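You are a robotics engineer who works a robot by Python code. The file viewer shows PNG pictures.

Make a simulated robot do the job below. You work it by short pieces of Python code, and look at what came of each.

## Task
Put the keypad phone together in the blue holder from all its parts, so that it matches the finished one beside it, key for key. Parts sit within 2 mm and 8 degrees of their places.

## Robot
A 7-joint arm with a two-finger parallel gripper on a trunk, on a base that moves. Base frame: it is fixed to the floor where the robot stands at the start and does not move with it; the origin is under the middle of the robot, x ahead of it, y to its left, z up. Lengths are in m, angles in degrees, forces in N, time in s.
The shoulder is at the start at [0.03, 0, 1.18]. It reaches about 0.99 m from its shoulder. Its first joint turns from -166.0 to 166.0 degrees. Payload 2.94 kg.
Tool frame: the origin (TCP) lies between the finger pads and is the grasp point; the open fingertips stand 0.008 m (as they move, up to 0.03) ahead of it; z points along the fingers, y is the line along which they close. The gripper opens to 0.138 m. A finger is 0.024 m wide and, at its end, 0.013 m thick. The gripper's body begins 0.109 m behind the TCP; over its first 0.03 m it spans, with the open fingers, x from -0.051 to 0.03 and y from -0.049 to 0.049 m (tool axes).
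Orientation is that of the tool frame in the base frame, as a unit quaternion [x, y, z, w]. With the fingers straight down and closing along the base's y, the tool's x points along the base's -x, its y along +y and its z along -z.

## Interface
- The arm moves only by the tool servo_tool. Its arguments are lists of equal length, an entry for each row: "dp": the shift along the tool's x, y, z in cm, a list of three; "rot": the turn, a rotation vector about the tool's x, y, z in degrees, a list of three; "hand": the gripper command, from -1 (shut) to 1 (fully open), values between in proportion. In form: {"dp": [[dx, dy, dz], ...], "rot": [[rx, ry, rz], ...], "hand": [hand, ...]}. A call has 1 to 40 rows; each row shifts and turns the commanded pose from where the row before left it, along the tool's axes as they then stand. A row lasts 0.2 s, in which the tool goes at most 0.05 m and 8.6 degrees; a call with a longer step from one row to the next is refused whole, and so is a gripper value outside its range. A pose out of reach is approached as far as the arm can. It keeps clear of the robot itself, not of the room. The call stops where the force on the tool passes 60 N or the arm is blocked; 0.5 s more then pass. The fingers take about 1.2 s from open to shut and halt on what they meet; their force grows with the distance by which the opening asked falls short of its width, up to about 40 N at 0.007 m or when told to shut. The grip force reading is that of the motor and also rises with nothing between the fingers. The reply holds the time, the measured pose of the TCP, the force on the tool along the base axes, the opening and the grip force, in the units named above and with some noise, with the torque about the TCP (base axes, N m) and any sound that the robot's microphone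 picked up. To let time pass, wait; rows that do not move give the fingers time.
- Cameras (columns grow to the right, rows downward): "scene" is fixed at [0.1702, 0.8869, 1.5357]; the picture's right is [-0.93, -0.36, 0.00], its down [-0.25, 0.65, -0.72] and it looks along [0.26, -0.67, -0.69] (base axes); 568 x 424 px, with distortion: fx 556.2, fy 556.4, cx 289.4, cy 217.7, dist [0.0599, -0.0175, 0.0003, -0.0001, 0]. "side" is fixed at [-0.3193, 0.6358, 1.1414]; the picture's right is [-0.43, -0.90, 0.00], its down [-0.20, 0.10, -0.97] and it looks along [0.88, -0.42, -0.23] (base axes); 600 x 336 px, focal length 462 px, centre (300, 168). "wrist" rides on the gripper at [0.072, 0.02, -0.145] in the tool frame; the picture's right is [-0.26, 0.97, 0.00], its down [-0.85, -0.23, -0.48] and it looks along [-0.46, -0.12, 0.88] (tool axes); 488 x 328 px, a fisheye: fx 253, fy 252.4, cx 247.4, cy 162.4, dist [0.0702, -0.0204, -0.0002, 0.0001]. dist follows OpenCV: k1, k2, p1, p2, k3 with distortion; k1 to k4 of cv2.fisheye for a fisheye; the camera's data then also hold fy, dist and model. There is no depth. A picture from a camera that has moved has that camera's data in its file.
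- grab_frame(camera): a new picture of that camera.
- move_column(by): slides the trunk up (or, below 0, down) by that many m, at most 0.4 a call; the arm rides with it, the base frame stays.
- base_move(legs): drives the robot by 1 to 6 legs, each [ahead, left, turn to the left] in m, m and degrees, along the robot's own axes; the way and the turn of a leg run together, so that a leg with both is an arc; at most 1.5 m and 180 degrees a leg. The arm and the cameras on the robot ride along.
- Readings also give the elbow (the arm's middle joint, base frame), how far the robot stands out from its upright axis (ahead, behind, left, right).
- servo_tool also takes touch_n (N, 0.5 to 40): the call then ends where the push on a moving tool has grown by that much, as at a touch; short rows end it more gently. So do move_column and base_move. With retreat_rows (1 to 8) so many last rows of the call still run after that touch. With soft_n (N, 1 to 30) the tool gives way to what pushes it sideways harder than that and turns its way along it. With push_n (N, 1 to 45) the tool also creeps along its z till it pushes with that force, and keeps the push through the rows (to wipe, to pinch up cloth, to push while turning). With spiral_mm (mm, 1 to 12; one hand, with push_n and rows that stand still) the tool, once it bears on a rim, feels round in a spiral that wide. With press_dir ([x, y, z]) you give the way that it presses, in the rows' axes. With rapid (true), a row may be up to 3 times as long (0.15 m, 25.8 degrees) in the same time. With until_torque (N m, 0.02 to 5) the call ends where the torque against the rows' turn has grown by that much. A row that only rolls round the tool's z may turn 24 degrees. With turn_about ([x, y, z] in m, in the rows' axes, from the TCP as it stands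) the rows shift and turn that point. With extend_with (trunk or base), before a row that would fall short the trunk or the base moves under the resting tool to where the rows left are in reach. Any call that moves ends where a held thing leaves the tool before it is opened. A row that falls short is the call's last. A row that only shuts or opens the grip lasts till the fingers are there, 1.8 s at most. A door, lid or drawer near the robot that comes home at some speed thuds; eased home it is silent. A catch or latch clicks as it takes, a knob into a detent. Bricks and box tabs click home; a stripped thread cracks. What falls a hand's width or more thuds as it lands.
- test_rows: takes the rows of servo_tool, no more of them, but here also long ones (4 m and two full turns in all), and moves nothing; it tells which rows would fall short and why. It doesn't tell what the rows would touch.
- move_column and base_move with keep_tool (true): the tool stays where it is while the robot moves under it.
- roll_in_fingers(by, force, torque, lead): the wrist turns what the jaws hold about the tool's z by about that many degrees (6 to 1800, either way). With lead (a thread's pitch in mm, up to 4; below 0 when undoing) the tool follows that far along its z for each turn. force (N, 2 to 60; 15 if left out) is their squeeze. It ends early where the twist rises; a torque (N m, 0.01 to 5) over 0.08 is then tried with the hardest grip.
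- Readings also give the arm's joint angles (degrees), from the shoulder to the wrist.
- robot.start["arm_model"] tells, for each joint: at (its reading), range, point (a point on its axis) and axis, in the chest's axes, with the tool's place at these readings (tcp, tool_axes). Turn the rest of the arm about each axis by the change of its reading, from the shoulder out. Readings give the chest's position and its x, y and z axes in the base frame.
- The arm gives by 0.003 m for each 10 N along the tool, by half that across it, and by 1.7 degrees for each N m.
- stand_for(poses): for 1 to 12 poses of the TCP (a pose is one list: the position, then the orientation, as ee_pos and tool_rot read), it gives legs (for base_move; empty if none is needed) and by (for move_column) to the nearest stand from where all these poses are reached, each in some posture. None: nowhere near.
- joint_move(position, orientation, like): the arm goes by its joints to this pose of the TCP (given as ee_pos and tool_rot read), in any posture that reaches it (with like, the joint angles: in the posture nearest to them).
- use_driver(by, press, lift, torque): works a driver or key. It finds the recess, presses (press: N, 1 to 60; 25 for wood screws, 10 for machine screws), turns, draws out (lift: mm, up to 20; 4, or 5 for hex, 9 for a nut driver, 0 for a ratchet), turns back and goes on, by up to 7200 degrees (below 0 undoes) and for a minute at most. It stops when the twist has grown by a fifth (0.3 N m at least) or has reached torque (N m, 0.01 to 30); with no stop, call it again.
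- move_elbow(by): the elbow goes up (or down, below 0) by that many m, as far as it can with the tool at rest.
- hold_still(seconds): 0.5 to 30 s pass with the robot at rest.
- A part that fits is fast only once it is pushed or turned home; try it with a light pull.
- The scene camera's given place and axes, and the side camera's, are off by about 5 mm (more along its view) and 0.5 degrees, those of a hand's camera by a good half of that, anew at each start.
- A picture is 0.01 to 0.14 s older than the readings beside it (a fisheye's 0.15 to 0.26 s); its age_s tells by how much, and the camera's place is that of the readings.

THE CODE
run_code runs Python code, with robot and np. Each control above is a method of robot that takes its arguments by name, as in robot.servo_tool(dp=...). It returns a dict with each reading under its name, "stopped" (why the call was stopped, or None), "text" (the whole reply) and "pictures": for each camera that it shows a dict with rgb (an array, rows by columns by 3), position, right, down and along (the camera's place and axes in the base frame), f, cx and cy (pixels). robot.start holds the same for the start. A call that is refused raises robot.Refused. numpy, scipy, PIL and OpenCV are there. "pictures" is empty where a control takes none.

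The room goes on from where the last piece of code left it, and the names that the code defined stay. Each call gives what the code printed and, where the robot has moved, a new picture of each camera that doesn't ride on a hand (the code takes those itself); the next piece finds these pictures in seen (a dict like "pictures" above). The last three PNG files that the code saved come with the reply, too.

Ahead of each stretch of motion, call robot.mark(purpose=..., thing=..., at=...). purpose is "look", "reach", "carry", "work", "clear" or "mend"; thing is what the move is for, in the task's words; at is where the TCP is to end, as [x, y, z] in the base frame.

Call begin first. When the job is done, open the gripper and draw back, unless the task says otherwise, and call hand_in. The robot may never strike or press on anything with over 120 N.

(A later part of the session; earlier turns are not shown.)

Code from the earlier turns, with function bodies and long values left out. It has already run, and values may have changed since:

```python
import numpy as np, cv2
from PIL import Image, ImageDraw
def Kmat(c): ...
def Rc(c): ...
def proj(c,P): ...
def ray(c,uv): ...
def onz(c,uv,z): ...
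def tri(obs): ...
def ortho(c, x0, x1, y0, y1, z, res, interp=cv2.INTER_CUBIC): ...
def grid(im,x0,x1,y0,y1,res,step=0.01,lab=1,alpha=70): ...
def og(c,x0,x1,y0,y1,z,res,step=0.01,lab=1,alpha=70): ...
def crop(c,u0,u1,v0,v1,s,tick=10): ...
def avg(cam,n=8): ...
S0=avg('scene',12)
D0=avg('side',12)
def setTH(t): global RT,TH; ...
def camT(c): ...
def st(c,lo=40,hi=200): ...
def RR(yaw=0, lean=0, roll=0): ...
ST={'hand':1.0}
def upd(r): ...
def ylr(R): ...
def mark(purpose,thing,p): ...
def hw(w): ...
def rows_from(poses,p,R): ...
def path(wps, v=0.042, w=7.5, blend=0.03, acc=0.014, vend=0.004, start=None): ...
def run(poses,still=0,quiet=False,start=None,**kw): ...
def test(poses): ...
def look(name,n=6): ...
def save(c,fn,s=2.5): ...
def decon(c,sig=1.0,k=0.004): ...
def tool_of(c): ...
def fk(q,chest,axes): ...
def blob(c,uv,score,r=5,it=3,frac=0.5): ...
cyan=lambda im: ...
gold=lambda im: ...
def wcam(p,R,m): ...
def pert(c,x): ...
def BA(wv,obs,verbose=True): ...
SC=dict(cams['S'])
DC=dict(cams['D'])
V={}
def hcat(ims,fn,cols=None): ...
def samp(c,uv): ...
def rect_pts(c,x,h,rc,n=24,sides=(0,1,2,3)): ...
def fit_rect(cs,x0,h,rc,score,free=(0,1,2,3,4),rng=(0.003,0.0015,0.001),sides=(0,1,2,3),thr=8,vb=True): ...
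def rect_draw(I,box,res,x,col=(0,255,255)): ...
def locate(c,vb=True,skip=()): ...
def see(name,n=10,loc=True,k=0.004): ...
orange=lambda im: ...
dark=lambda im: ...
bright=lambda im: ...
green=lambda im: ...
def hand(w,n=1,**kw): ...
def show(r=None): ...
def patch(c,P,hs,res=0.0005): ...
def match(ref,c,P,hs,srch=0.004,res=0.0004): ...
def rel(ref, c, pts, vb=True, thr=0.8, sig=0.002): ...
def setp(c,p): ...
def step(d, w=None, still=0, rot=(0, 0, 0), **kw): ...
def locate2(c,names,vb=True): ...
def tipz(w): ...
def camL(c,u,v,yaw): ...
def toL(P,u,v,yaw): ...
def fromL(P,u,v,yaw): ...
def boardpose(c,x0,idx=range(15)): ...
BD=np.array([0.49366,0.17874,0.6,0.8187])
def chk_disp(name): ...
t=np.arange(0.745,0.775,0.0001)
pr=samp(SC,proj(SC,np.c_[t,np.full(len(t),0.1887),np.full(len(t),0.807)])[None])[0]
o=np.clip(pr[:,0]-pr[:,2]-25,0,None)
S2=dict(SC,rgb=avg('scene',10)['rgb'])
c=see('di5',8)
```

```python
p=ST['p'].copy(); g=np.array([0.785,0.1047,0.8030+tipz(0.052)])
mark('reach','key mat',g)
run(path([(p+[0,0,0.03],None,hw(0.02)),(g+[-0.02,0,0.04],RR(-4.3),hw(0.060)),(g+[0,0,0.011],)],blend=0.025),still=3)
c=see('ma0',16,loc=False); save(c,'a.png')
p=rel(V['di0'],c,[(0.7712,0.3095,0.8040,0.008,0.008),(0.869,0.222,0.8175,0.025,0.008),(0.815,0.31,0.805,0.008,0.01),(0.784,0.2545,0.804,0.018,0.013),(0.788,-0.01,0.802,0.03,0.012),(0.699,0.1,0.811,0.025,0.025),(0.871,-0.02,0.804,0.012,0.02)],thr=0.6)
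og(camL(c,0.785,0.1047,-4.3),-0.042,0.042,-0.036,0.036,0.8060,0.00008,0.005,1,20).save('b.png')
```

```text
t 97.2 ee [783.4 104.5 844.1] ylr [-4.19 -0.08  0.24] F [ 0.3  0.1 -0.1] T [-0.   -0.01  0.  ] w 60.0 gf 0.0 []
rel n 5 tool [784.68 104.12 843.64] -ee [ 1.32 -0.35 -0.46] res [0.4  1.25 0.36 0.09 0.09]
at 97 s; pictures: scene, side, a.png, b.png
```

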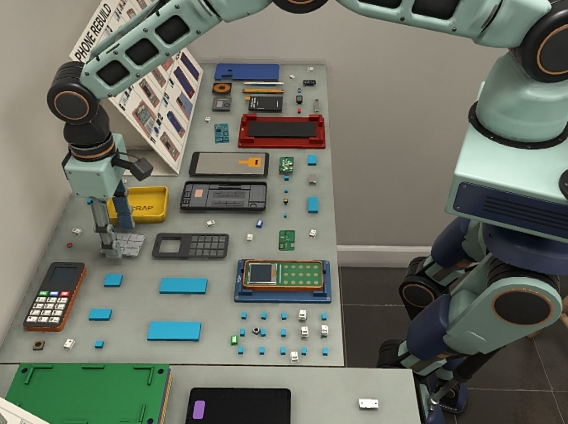

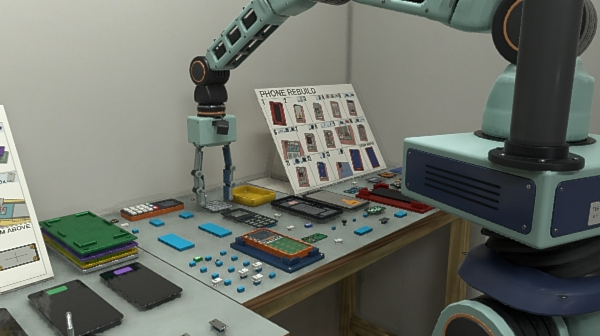

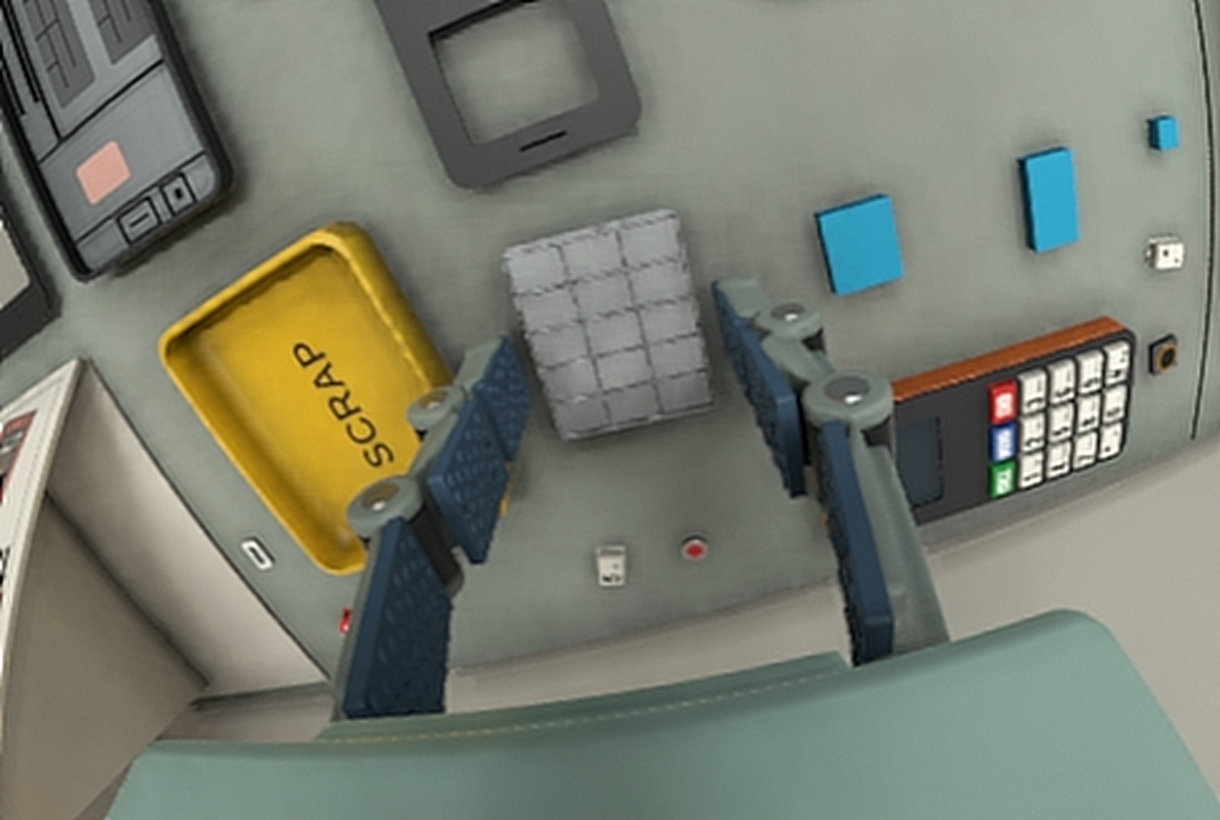

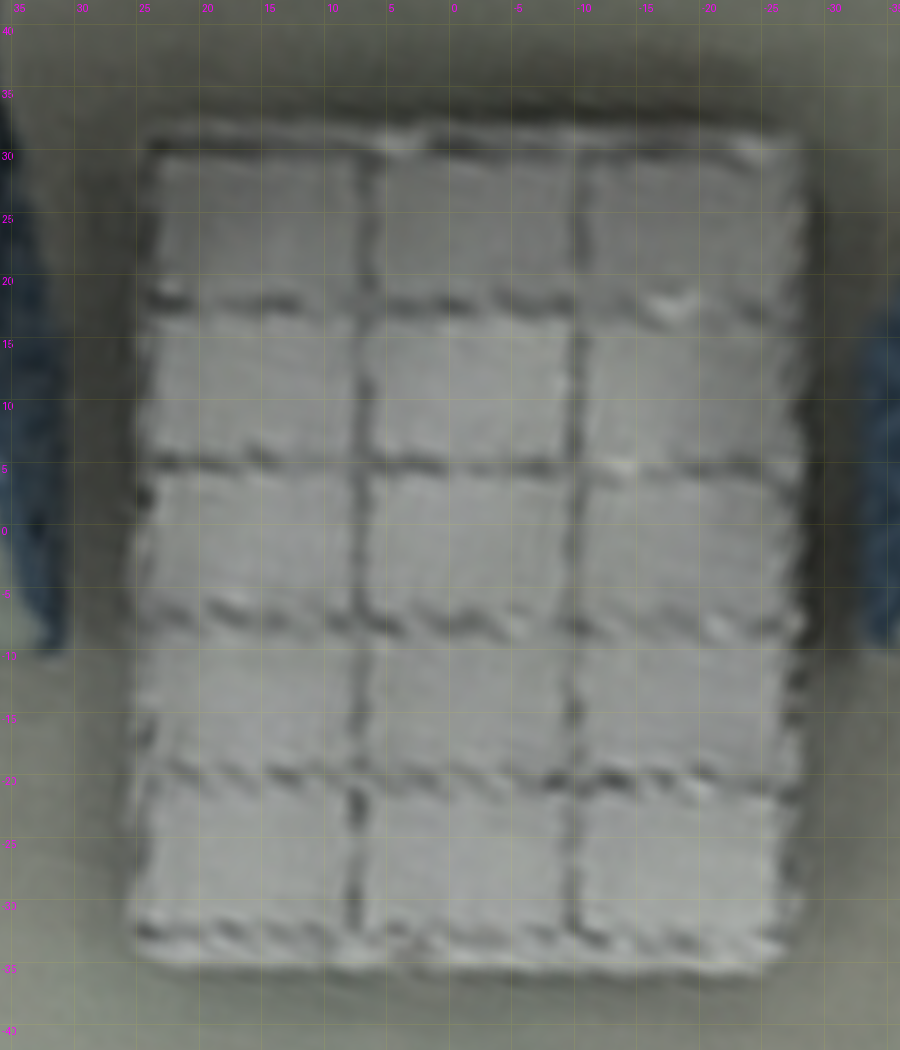

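```python
step([[0.0001,-0.0007,-0.004],[0,-0.0004,-0.004],[0,0,-0.0026]],still=1,rot=(0,0,-0.9))
hand(0.050); step([0,0,0],still=1)
c=see('ma1',12,loc=False)
p=rel(V['ma0'],c,[(0.7712,0.3095,0.8040,0.008,0.008),(0.869,0.222,0.8175,0.025,0.008),(0.815,0.31,0.805,0.008,0.01),(0.784,0.2545,0.804,0.018,0.013),(0.788,-0.01,0.802,0.03,0.012),(0.699,0.1,0.811,0.025,0.025),(0.778,0.188,0.804,0.016,0.016)],thr=0.6); setp(c,p)
og(camL(c,p[0],p[1],ylr(c['tR'])[0]),-0.042,0.042,-0.036,0.036,0.8065,0.00008,0.005,1,20).save('b.png')
```

```text
t 98.1 ee [784.1 103.8 832.6] ylr [-4.89 -0.11  0.02] F [ 0.4  0.6 -0.8] T [-0.02 -0.   -0.01] w 60.0 gf 0.0 []
t 98.9 ee [784.2 103.7 832.6] ylr [-4.89 -0.11  0.02] F [ 0.1 -0.2  0. ] T [-0.03  0.01 -0.03] w 52.9 gf 11.5 []
t 99.4 ee [784.2 103.7 832.6] ylr [-5.   -0.11  0.02] F [-0.   0.1 -0.2] T [0.02 0.02 0.  ] w 52.9 gf 10.9 []
rel n 5 tool [784.34 103.67 833.69] -ee [ 0.18 -0.07  1.09] res [0.06 0.1  0.02 0.36 0.11]
at 99 s; pictures: scene, side, b.png
```

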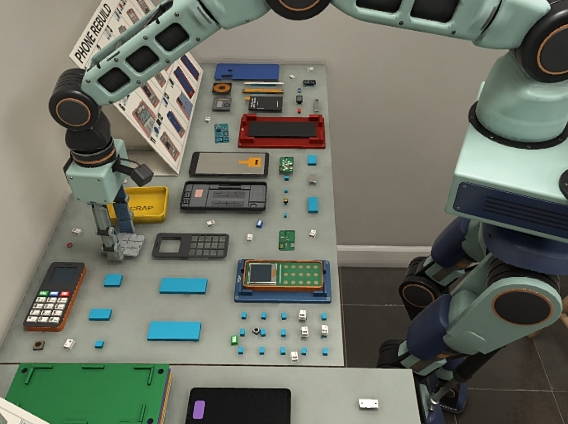

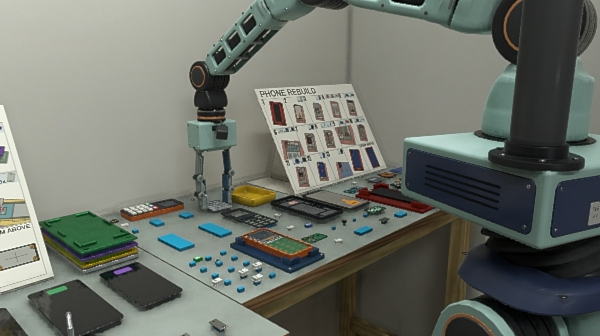

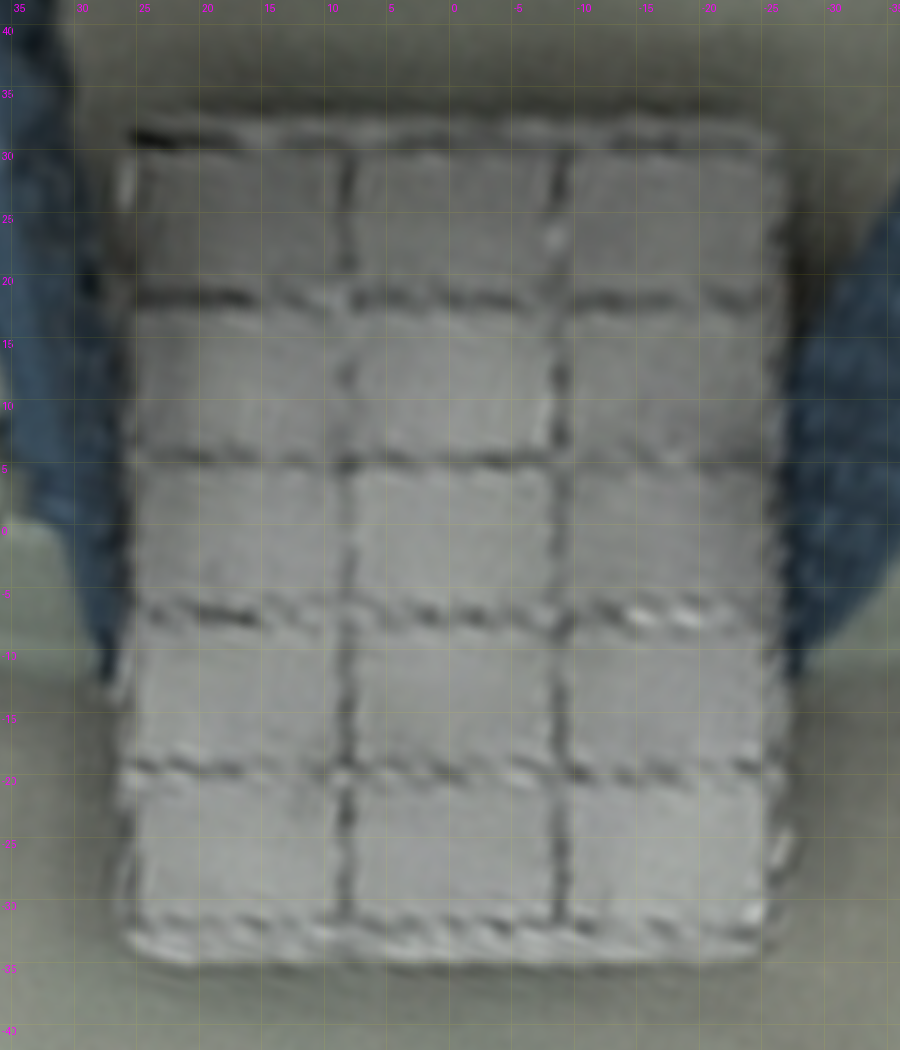

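```python
ST['p']=V['ma1']['tp']+np.array([0.001,-0.0002,-0.0003])
tg=np.array([0.4642+0.001,0.17855+0.0003,0.8555])
mark('carry','key mat',tg-[0,0,0.003])
run(path([(ST['p']+[0,0,0.05],),(tg+[0,0,0.022],RR(0.4)),(tg,)],blend=0.022),still=3)
gray=lambda im: im[...,2]
def chk_mat(name):
    c=see(name,10)
    xq=fit_rect([c],[c['tp'][0]-0.001,c['tp'][1]-0.0003,0.4,0.0676,0.053,c['tp'][2]-0.0275],0.0,0.005,gray,free=(0,1,2,3,4),rng=(0.0015,0.001))
    sh=fit_rect([c],[0.4938,0.1787,0.33,0.1319,0.0582,0.8218],0.0127,0.007,orange,free=(0,1,2),rng=(0.0015,0.001))
    S2=dict(SC,rgb=avg('scene',10)['rgb'])
    hcat([og(c,0.42,0.515,0.14,0.22,c['tp'][2]-0.0275,0.00011,0.005,2,30),og(S2,0.42,0.515,0.14,0.22,c['tp'][2]-0.0275,0.00011,0.005,2,30)],'b.png')
    return c,xq,sh
c,xq,sh=chk_mat('ma2'); save(c,'a.png')
```

```text
t 102.7 ee [464.1 180.1 856.5] ylr [ 0.11 -0.18  0.27] F [-0.1  0.1 -0.4] T [-0.02  0.03  0.  ] w 52.9 gf 11.3 []
locate n 10 tool [464.32 179.73 855.19] -ee [ 0.22 -0.38 -1.31] ylr [ 0.06 -0.05  0.19] medres 0.07
rect u 463.38 v 179.80 yaw -0.04 L 68.04 W 53.23 z 827.69 [[(24, 0.01), (15, -0.02), (24, -0.01), (24, -0.0)]]
rect u 494.07 v 179.05 yaw -0.02 L 131.90 W 58.20 z 821.80 [[(24, -0.17), (17, 0.42), (24, -0.19), (21, 0.24)]]
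at 103 s; pictures: scene, side, b.png, a.png
```

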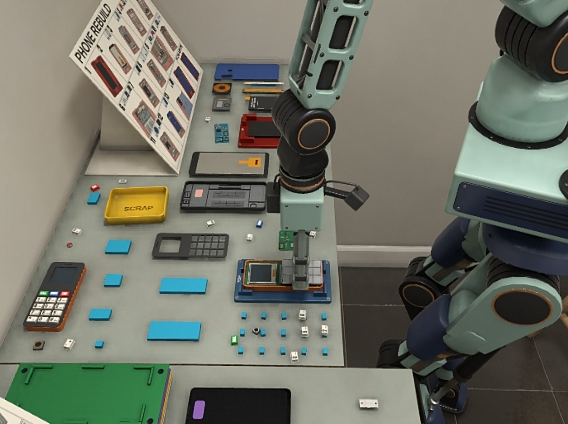

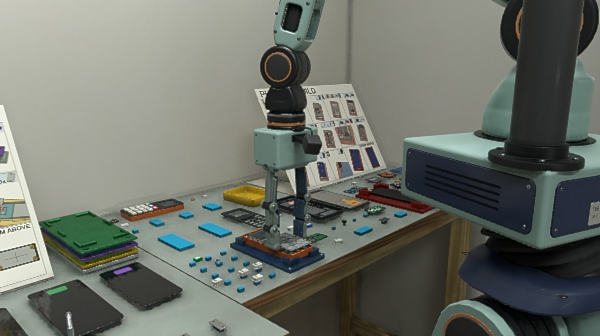

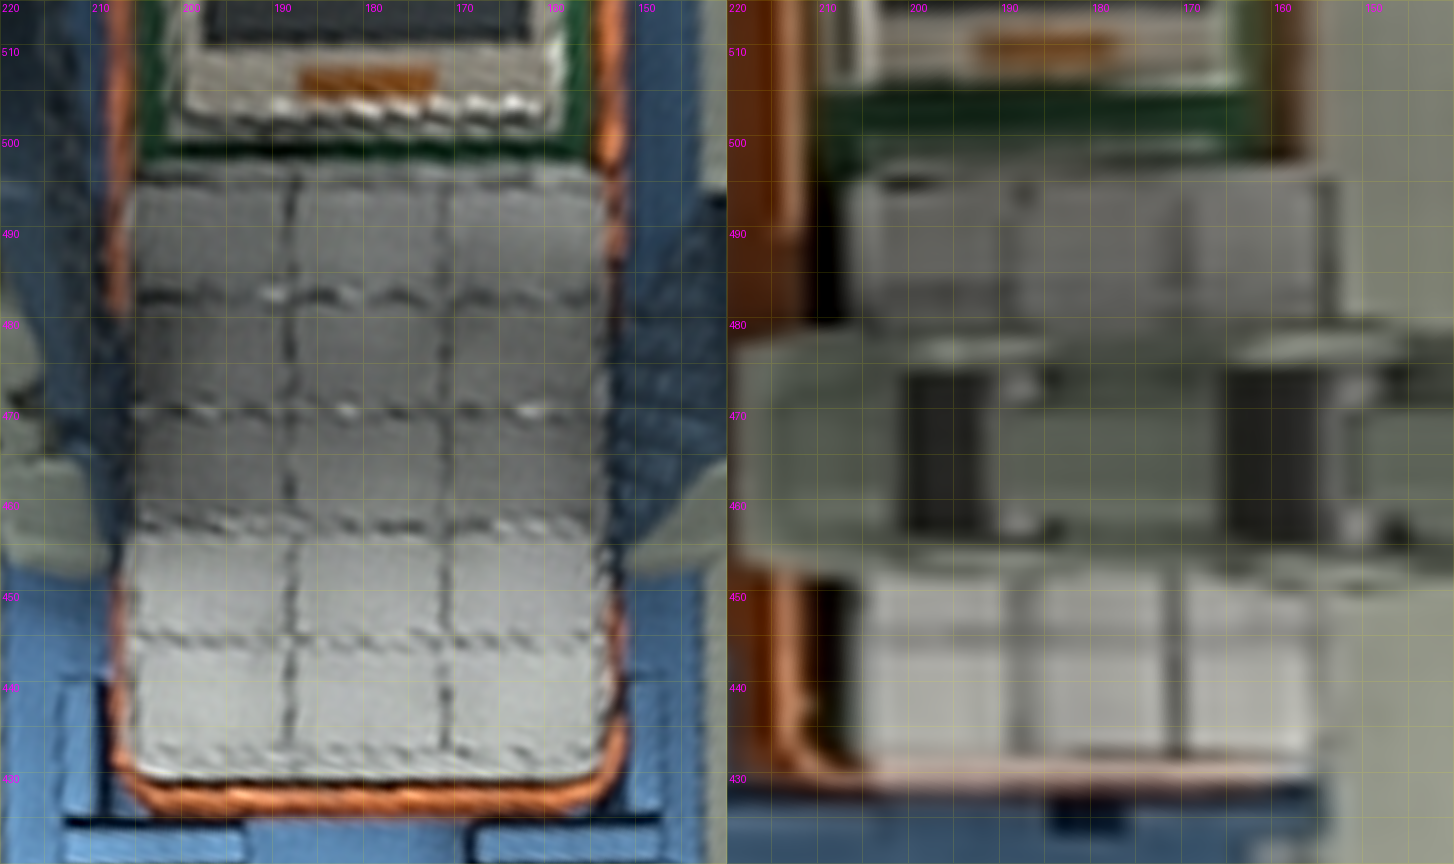

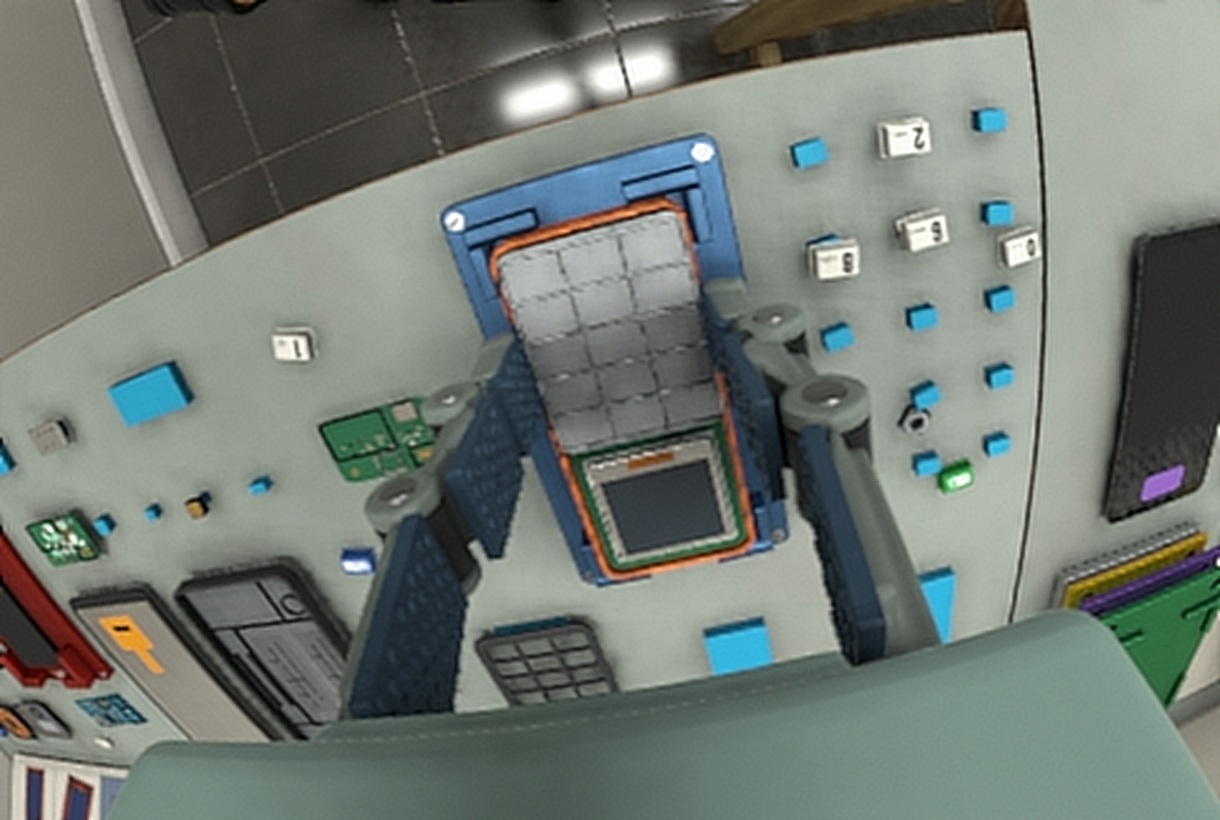

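```python
step([[0.0005,-0.0006,-0.0004],[0.0003,-0.0004,-0.0004]],rot=(0,0,0.3))
r=step([[0,0,-0.0008]]*6,touch_n=2.5)
c,xq,sh=chk_mat('ma3')
print('mat in shell frame',toL([xq[0],xq[1],0],sh[0],sh[1],0.3)*1000)
```

```text
t 103.7 ee [464.2 180.6 854.7] ylr [ 0.58 -0.2   0.15] F [0.5 0.2 0.3] T [ 0.03 -0.    0.03] w 52.9 gf 11.1 []
t 105.2 ee [466.1 179.9 852.4] ylr [ 0.58 -0.2   0.15] F [0.  0.1 0.5] T [-0.03  0.03 -0.04] w 52.9 gf 11.3 ['stopped in row 5: the force on the tool changed by as much as was asked; the commanded pose now lies on the ro']
locate n 10 tool [465.74 178.79 852.84] -ee [-0.32 -1.12  0.44] ylr [ 0.66 -0.1   0.11] medres 0.07
rect u 464.69 v 178.71 yaw 0.66 L 68.12 W 53.27 z 825.34 [[(24, -0.01), (15, 0.0), (24, 0.01), (21, 0.03)]]
rect u 494.49 v 178.87 yaw 0.67 L 131.90 W 58.20 z 821.80 [[(24, -0.25), (18, 0.37), (24, -0.22), (19, 0.18)]]
mat in shell frame [-2.97956698e+01 -4.04177151e-03  0.00000000e+00]
at 105 s; pictures: scene, side, b.png
```

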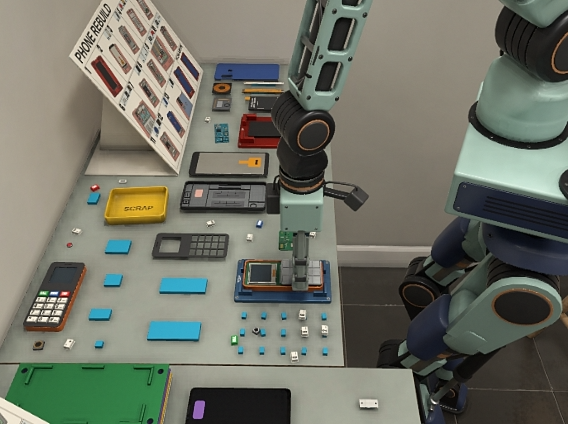

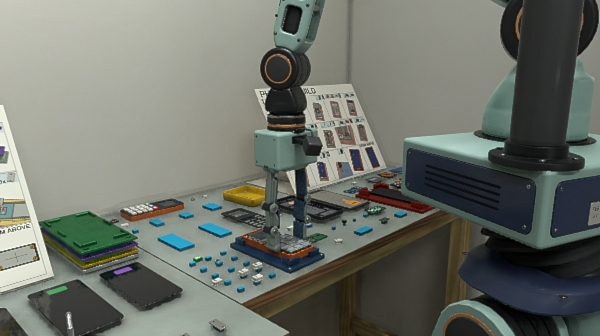

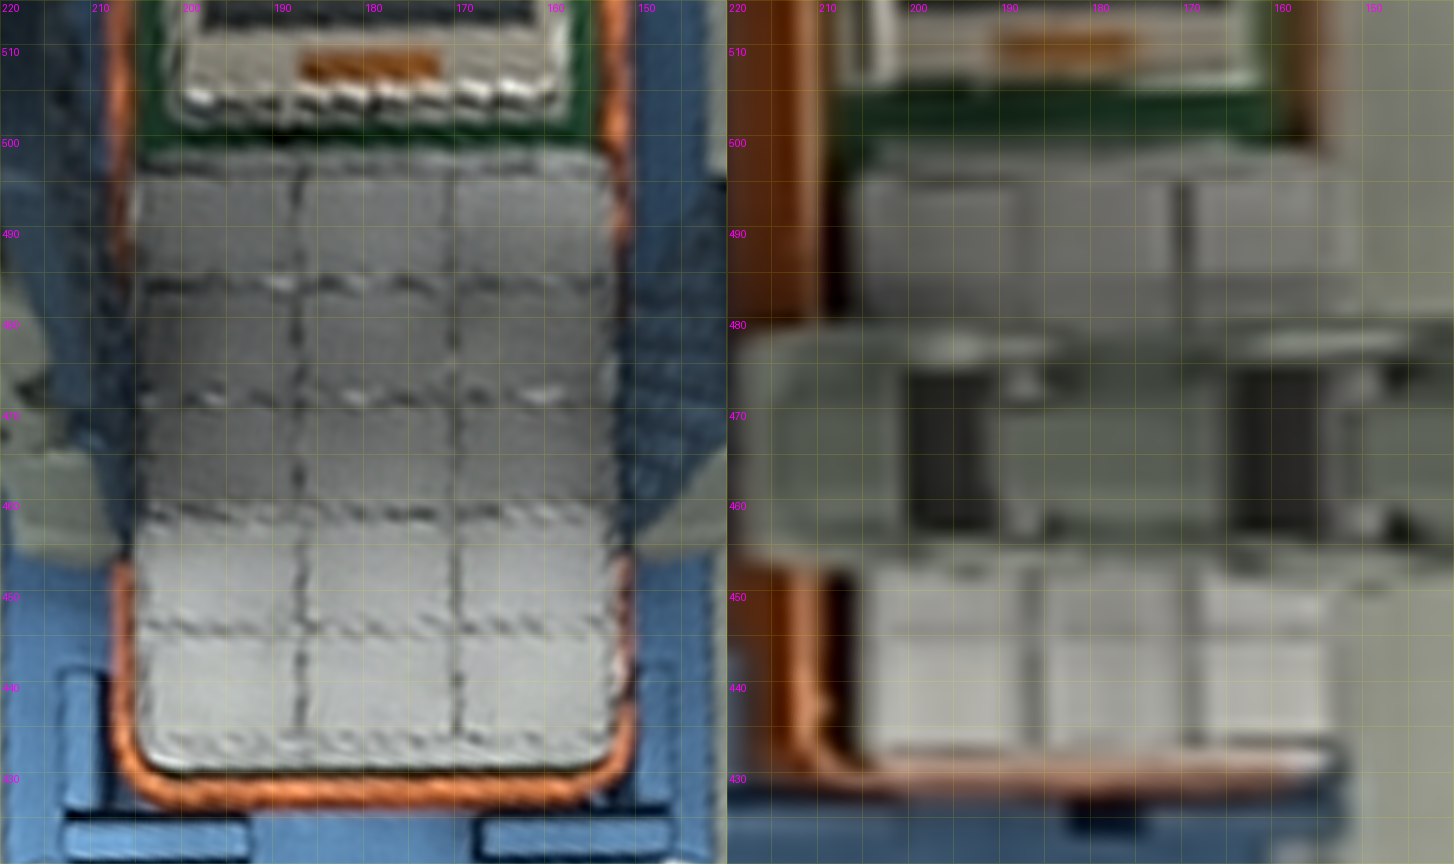

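```python
step([[0.0002,0,0.0002]],still=1)
mark('clear','key mat',ST['p']+[0,0,0.010])
hand(0.059)
step([[0,0,0.004],[0,0,0.005]],still=3)
c=see('ma4',16)
xq=fit_rect([c],[0.4647,0.1787,0.4,0.0676,0.053,0.8203],0.0,0.005,gray,free=(0,1,2,3,4),rng=(0.0015,0.001))
sh=fit_rect([c],[0.4938,0.1787,0.33,0.1319,0.0582,0.8218],0.0127,0.007,orange,free=(0,1,2),rng=(0.0015,0.001))
S2=dict(SC,rgb=avg('scene',10)['rgb']); D2=dict(DC,rgb=avg('side',10)['rgb'])
hcat([og(c,0.42,0.515,0.14,0.22,0.8203,0.00011,0.005,2,30),og(S2,0.42,0.515,0.14,0.22,0.8203,0.00011,0.005,2,30)],'b.png')
crop(D2,235,325,220,275,14).save('c.png')
```

```text
t 105.7 ee [466.  180.  852.4] ylr [ 0.58 -0.2   0.15] F [1.1 0.2 0.3] T [-0.03 -0.04  0.01] w 52.9 gf 11.0 []
t 106.3 ee [466.  180.  852.4] ylr [ 0.58 -0.23  0.04] F [-0.  -0.2  0.2] T [ 0.02  0.02 -0.02] w 59.3 gf 0.1 []
t 107.4 ee [465.1 179.6 862.4] ylr [ 0.58 -0.2   0.15] F [-0.2  0.  -0.2] T [-0.    0.02  0.  ] w 59.3 gf 0.1 []
locate n 10 tool [465.47 178.67 861.75] -ee [ 0.37 -0.96 -0.65] ylr [ 0.63 -0.19  0.09] medres 0.06
rect u 463.76 v 178.37 yaw 0.26 L 66.25 W 52.54 z 820.30 [[(24, 0.0), (22, -0.0), (23, 0.02), (21, 0.02)]]
rect u 494.43 v 178.64 yaw 0.39 L 131.90 W 58.20 z 821.80 [[(24, -0.18), (23, 0.38), (24, -0.17), (24, 0.14)]]
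at 107 s; pictures: scene, side, b.png, c.png
```

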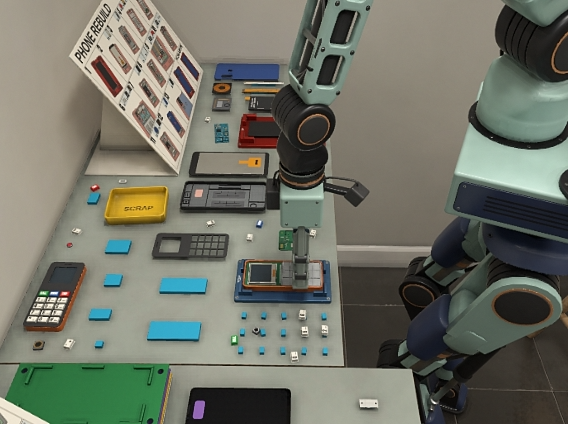

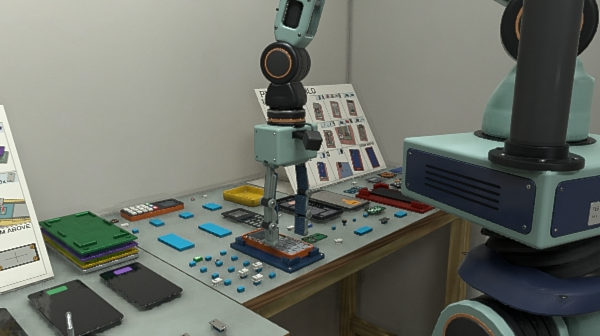

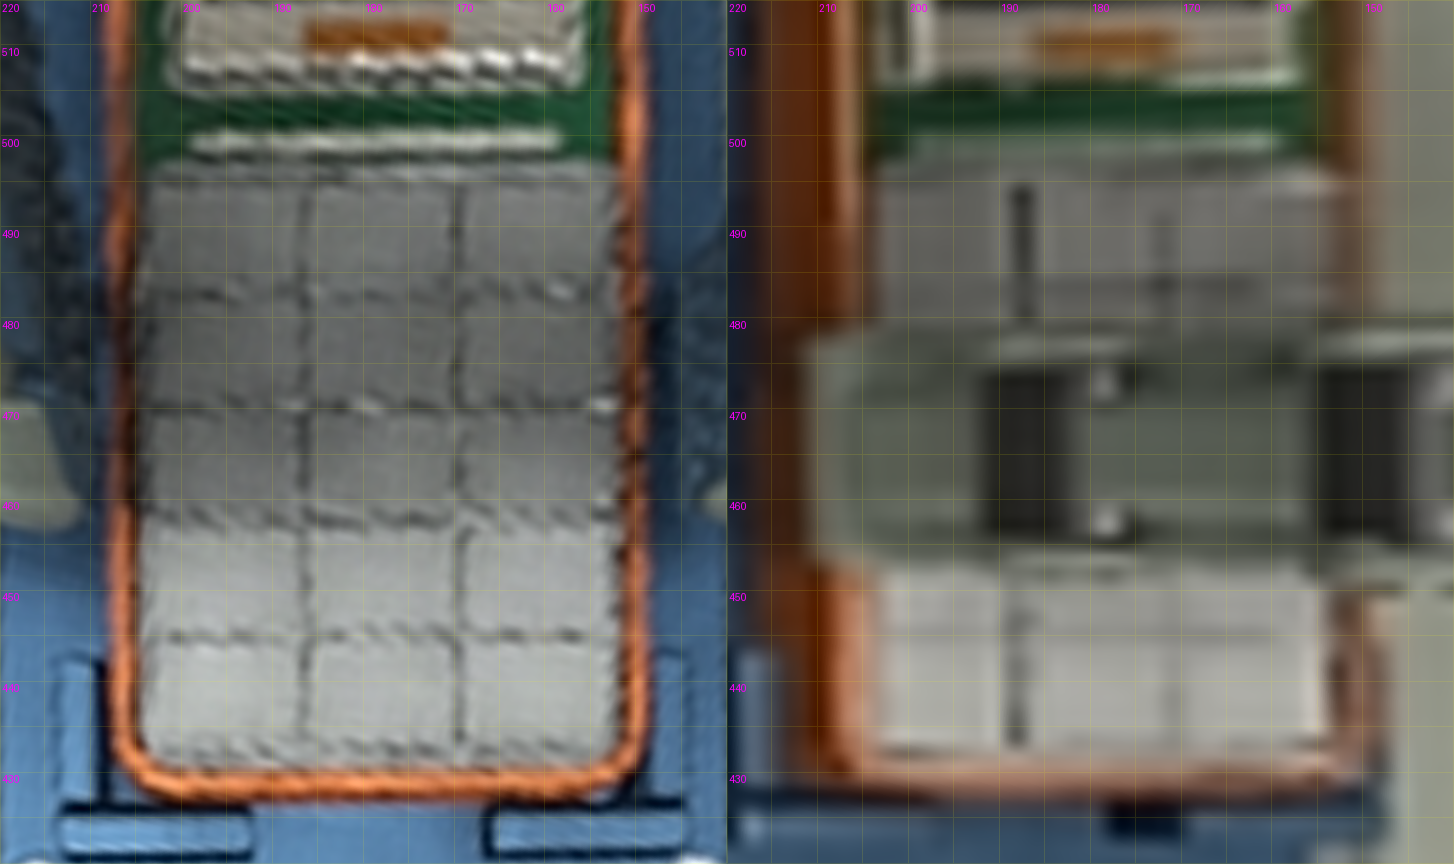

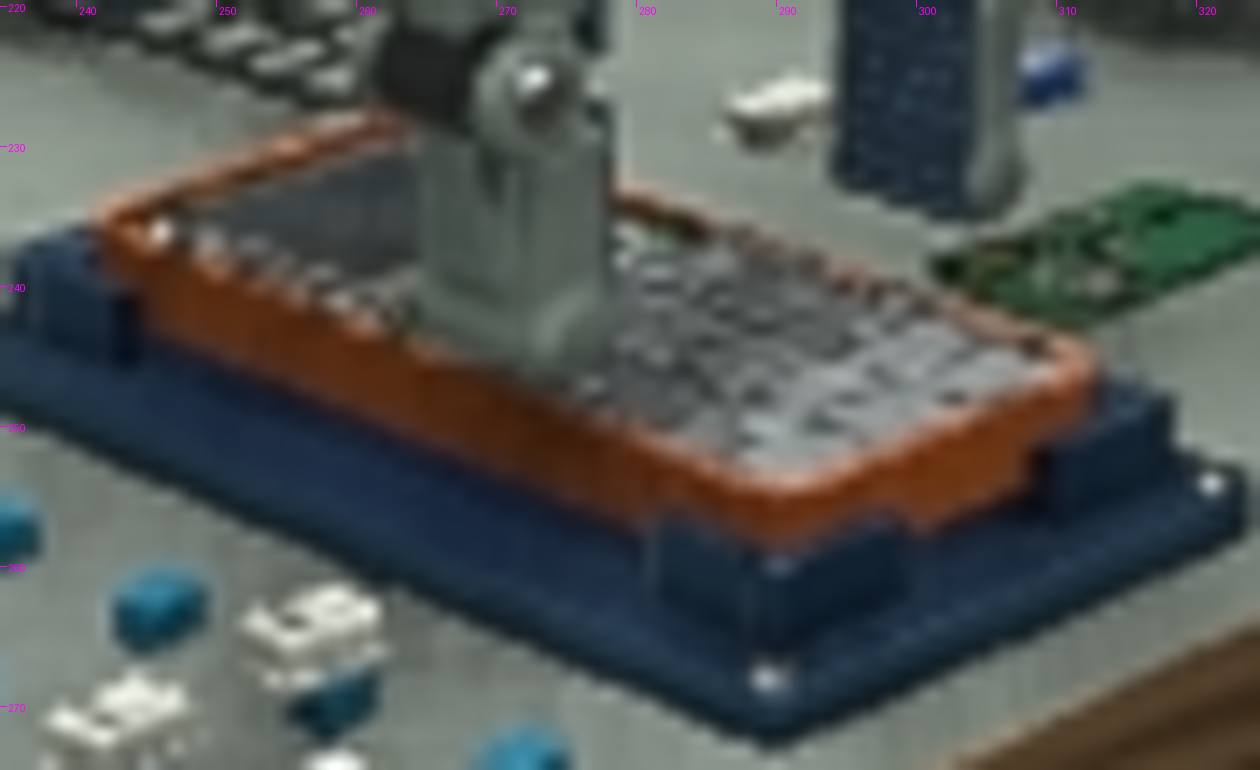

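```python
mark('work','key mat',[0.464,0.1783,0.851])
step([[-0.0006,-0.0002,0],[-0.0006,-0.0002,-0.002],[0,0,-0.003]],w=0.012,still=1)
r=step([[0,0,-0.0013]]*11,touch_n=12)
c=see('ma5',8)
print('tips at',(c['tp'][2]-tipz(0.012))*1000)
setp(V['ma0'],np.array([0.7847,0.1041,0.8437]))
for k in ('sp0','sp1','sp4'): print(k,V[k]['tp'])
KEY={'2':(0.4265,0.282,0.8105),'6':(0.458,0.285,0.8105),'8':(0.461,0.2525,0.8105),'0':(0.4715,0.322,0.806),'CALL':(0.566,0.298,0.806),'1':(0.444,0.067,0.806),'7':(0.558,0.078,0.806),'MENU':(0.542,0.041,0.806),'C':(0.634,0.044,0.806),'*':(0.815,0.311,0.806),'A':(0.875,0.074,0.806),'END':(0.875,-0.05,0.806),'J':(0.68,-0.30,0.806),'K':(0.488,-0.497,0.806),'L':(0.44,-0.54,0.806)}
def best(P,n=3,ex=()):
    L=[]
    for k,c in V.items():
        if k in ex: continue
        uv=proj(c,P)[0]; d=np.array(P)-c['position']
        if not(12<uv[0]<476 and 12<uv[1]<255): continue
        px=samp(c,proj(c,np.array(P)+np.array([[0,0,0],[.003,.003,0],[-.003,.003,0],[.003,-.003,0],[-.003,-.003,0]]))[None])[0]
        if px.max(1).mean()<150: continue
        L.append((np.linalg.norm(d)**2/abs(d[2]),k))
    return [k for _,k in sorted(L)[:n]]
def kimg(c,P,lab,hs=0.015,res=0.0001):
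    I=og(c,P[0]-hs,P[0]+hs,P[1]-hs,P[1]+hs,P[2],res,0.005,1,20); ImageDraw.Draw(I).text((5,I.size[1]-14),lab,fill=(255,255,0)); return I
ims=[]
for n,P in KEY.items():
    b=best(P,1)
    ims+=[kimg(V[k],P,n+' '+k,res=0.00012) for k in b]+[kimg(SC,P,n+' scene',res=0.00012)]*(2-len(b))
hcat(ims,'a.png',6)
```

```text
t 109.0 ee [463.  180.4 857.4] ylr [ 0.58 -0.2   0.15] F [-0.3  0.  -0.9] T [0.03 0.02 0.01] w 12.5 gf 0.0 []
t 111.3 ee [463.4 180.8 851.9] ylr [ 0.58 -0.23  0.04] F [0.9 0.6 0.6] T [ 0.   -0.02 -0.02] w 12.5 gf 0.0 ['stopped in row 9: the force on the tool changed by as much as was asked; the commanded pose now lies on the ro']
locate n 12 tool [463.98 178.8  851.54] -ee [ 0.58 -2.   -0.36] ylr [ 0.5  -0.14  0.03] medres 0.07
tips at 821.6208999851588
sp0 [ 0.47918832 -0.04667556  0.8484    ]
sp1 [ 0.47965528 -0.05058349  0.8289    ]
sp4 [ 0.47932209 -0.05010106  0.82896789]
at 111 s; pictures: scene, side, a.png
```

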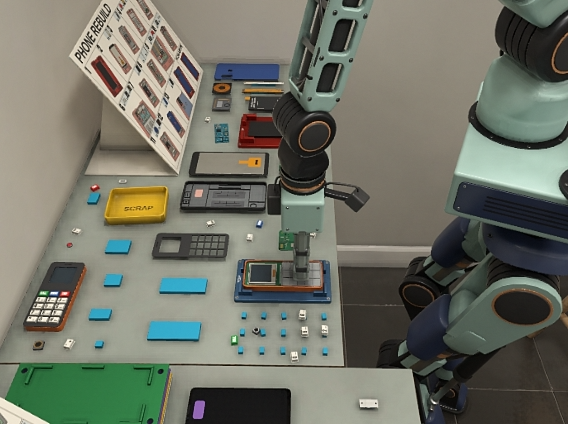

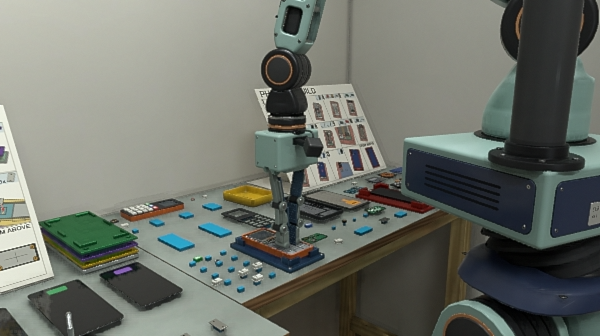

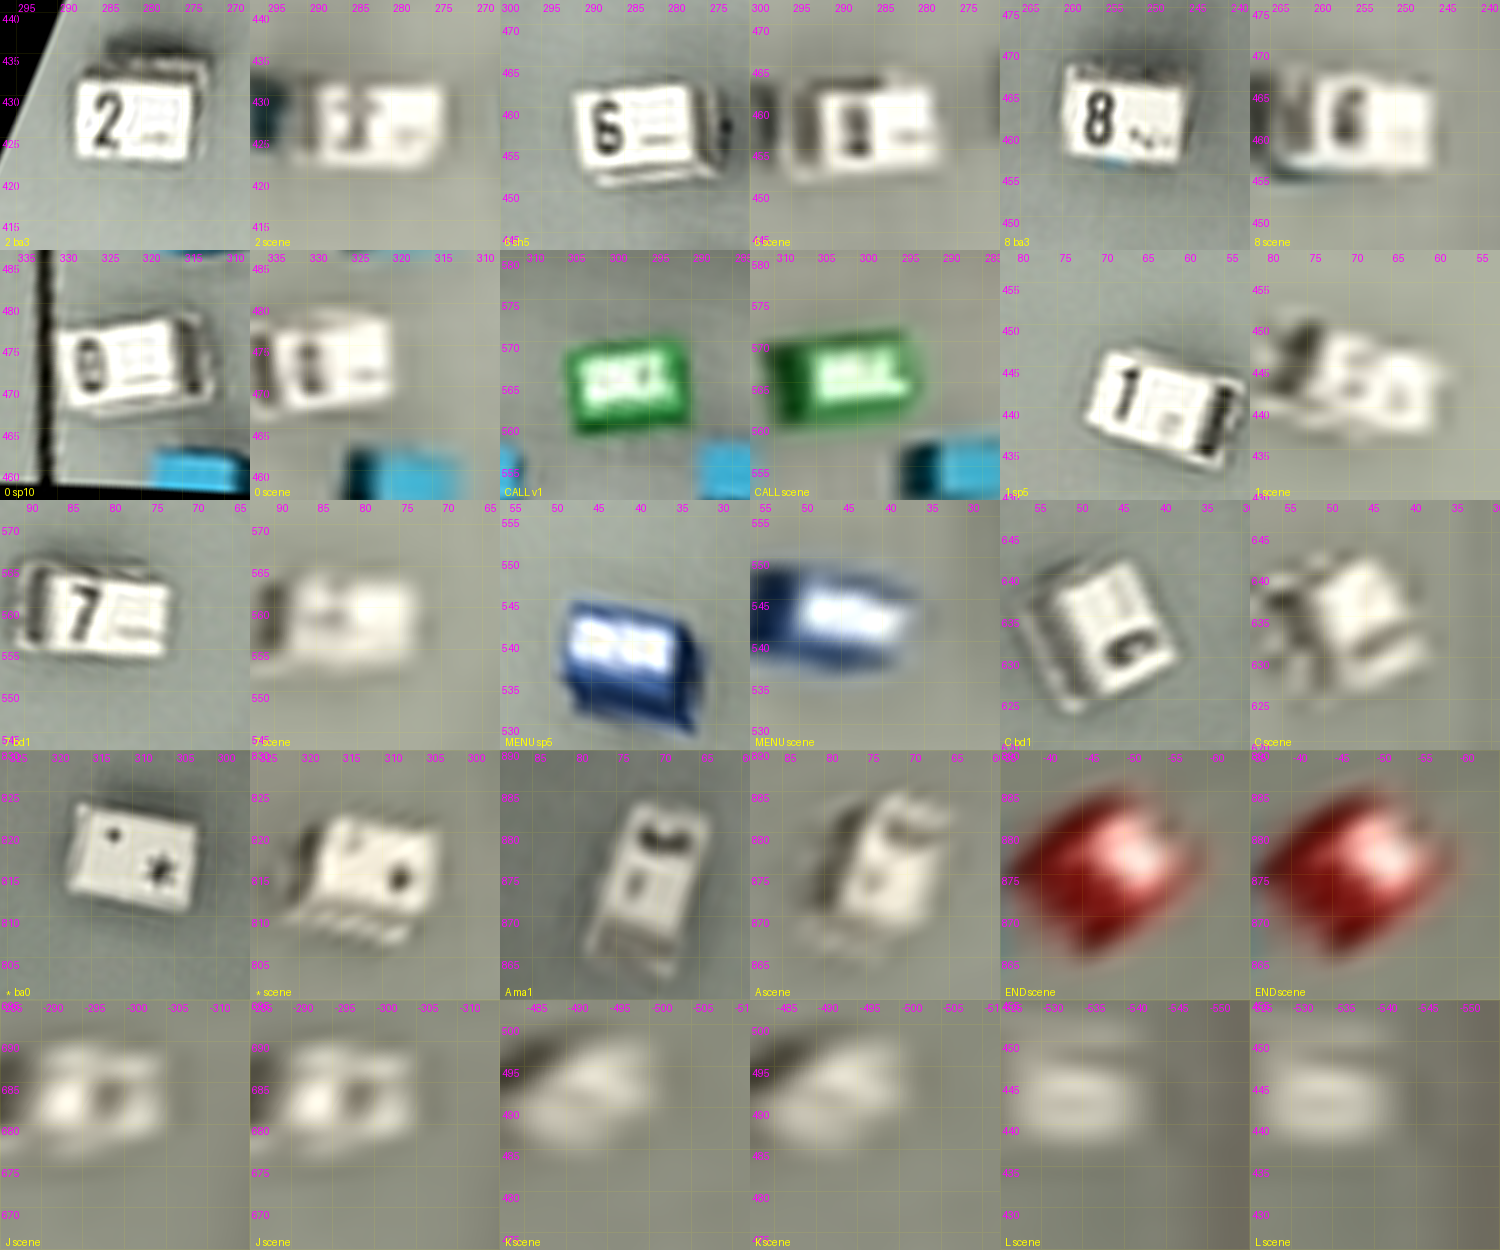

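```python
print('skirting foot',onz(SC,[(345,267),(380,267),(420,268)],0.0).round(3))
print('bench right end',onz(SC,[(325.5,64),(290,63.5),(205,63)],0.80).round(3))
print('bench back',onz(SC,[(0,347),(40,262),(78,176)],0.80).round(3))
for uv in [(349.5,10),(349,60)]:
    d=ray(DC,uv)[0]; o=DC['position']
    print('corner',[(o+d*(vv-o[1])/d[1]).round(3) for vv in (-0.555,-0.565,-0.575)])
print('poster top left',tri([(SC,(69,55.5)),(DC,(255.3,88.5))]))
print('poster foot left',tri([(SC,(178.5,174.5)),(DC,(295.3,193.5))]))
print('poster foot right',tri([(SC,(202.7,70)),(DC,(386,167.5))]))
hcat([crop(V['ma1'],0,330,170,300,4)],'a.png')
hcat([crop(D0,420,500,160,200,16),crop(S0,270,340,50,90,16)],'b.png',1)
P=np.array([0.4615,0.253,0.8095])
ks=['sh2','sh5','sp10','ba2','ba3','bd5','di4','ma4']
hcat([kimg(V[k],P,k,0.012,0.000065) for k in ks],'c.png',4)
for k in ks: print(k,((P-V[k]['position'])*1000).round(1))
```

```text
skirting foot [[ 0.296 -0.553  0.   ]
 [ 0.169 -0.556  0.   ]
 [ 0.024 -0.555  0.   ]]
bench right end [[ 0.404 -0.566  0.8  ]
 [ 0.498 -0.567  0.8  ]
 [ 0.724 -0.563  0.8  ]]
bench back [[ 0.918  0.316  0.8  ]
 [ 0.918  0.145  0.8  ]
 [ 0.922 -0.089  0.8  ]]
corner [array([ 0.917, -0.555,  1.297]), array([ 0.925, -0.565,  1.298]), array([ 0.933, -0.575,  1.299])]
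corner [array([ 0.914, -0.555,  1.136]), array([ 0.922, -0.565,  1.136]), array([ 0.93 , -0.575,  1.136])]
poster top left (array([ 0.87020167, -0.10051591,  1.0616911 ]), [array([ 0.2 , -0.45]), array([-0.22,  0.23])])
poster foot left (array([ 0.71701331, -0.09619367,  0.80366867]), [array([ 0.17, -0.39]), array([-0.25,  0.24])])
poster foot right (array([ 0.72492228, -0.52125715,  0.80134326]), [array([-0.24,  0.49]), array([ 0.31, -0.32])])
sh2 [  36.6   55.3 -183.9]
sh5 [  37.5   56.  -173.6]
sp10 [  -3.6   56.5 -177.3]
ba2 [ -28.5    4.7 -182.7]
ba3 [ -28.7    4.8 -178.7]
bd5 [  37.    56.3 -198.1]
di4 [   2.5   55.8 -195.3]
ma4 [  65.1   56.6 -195.9]
at 111 s; pictures: a.png, b.png, c.png
```

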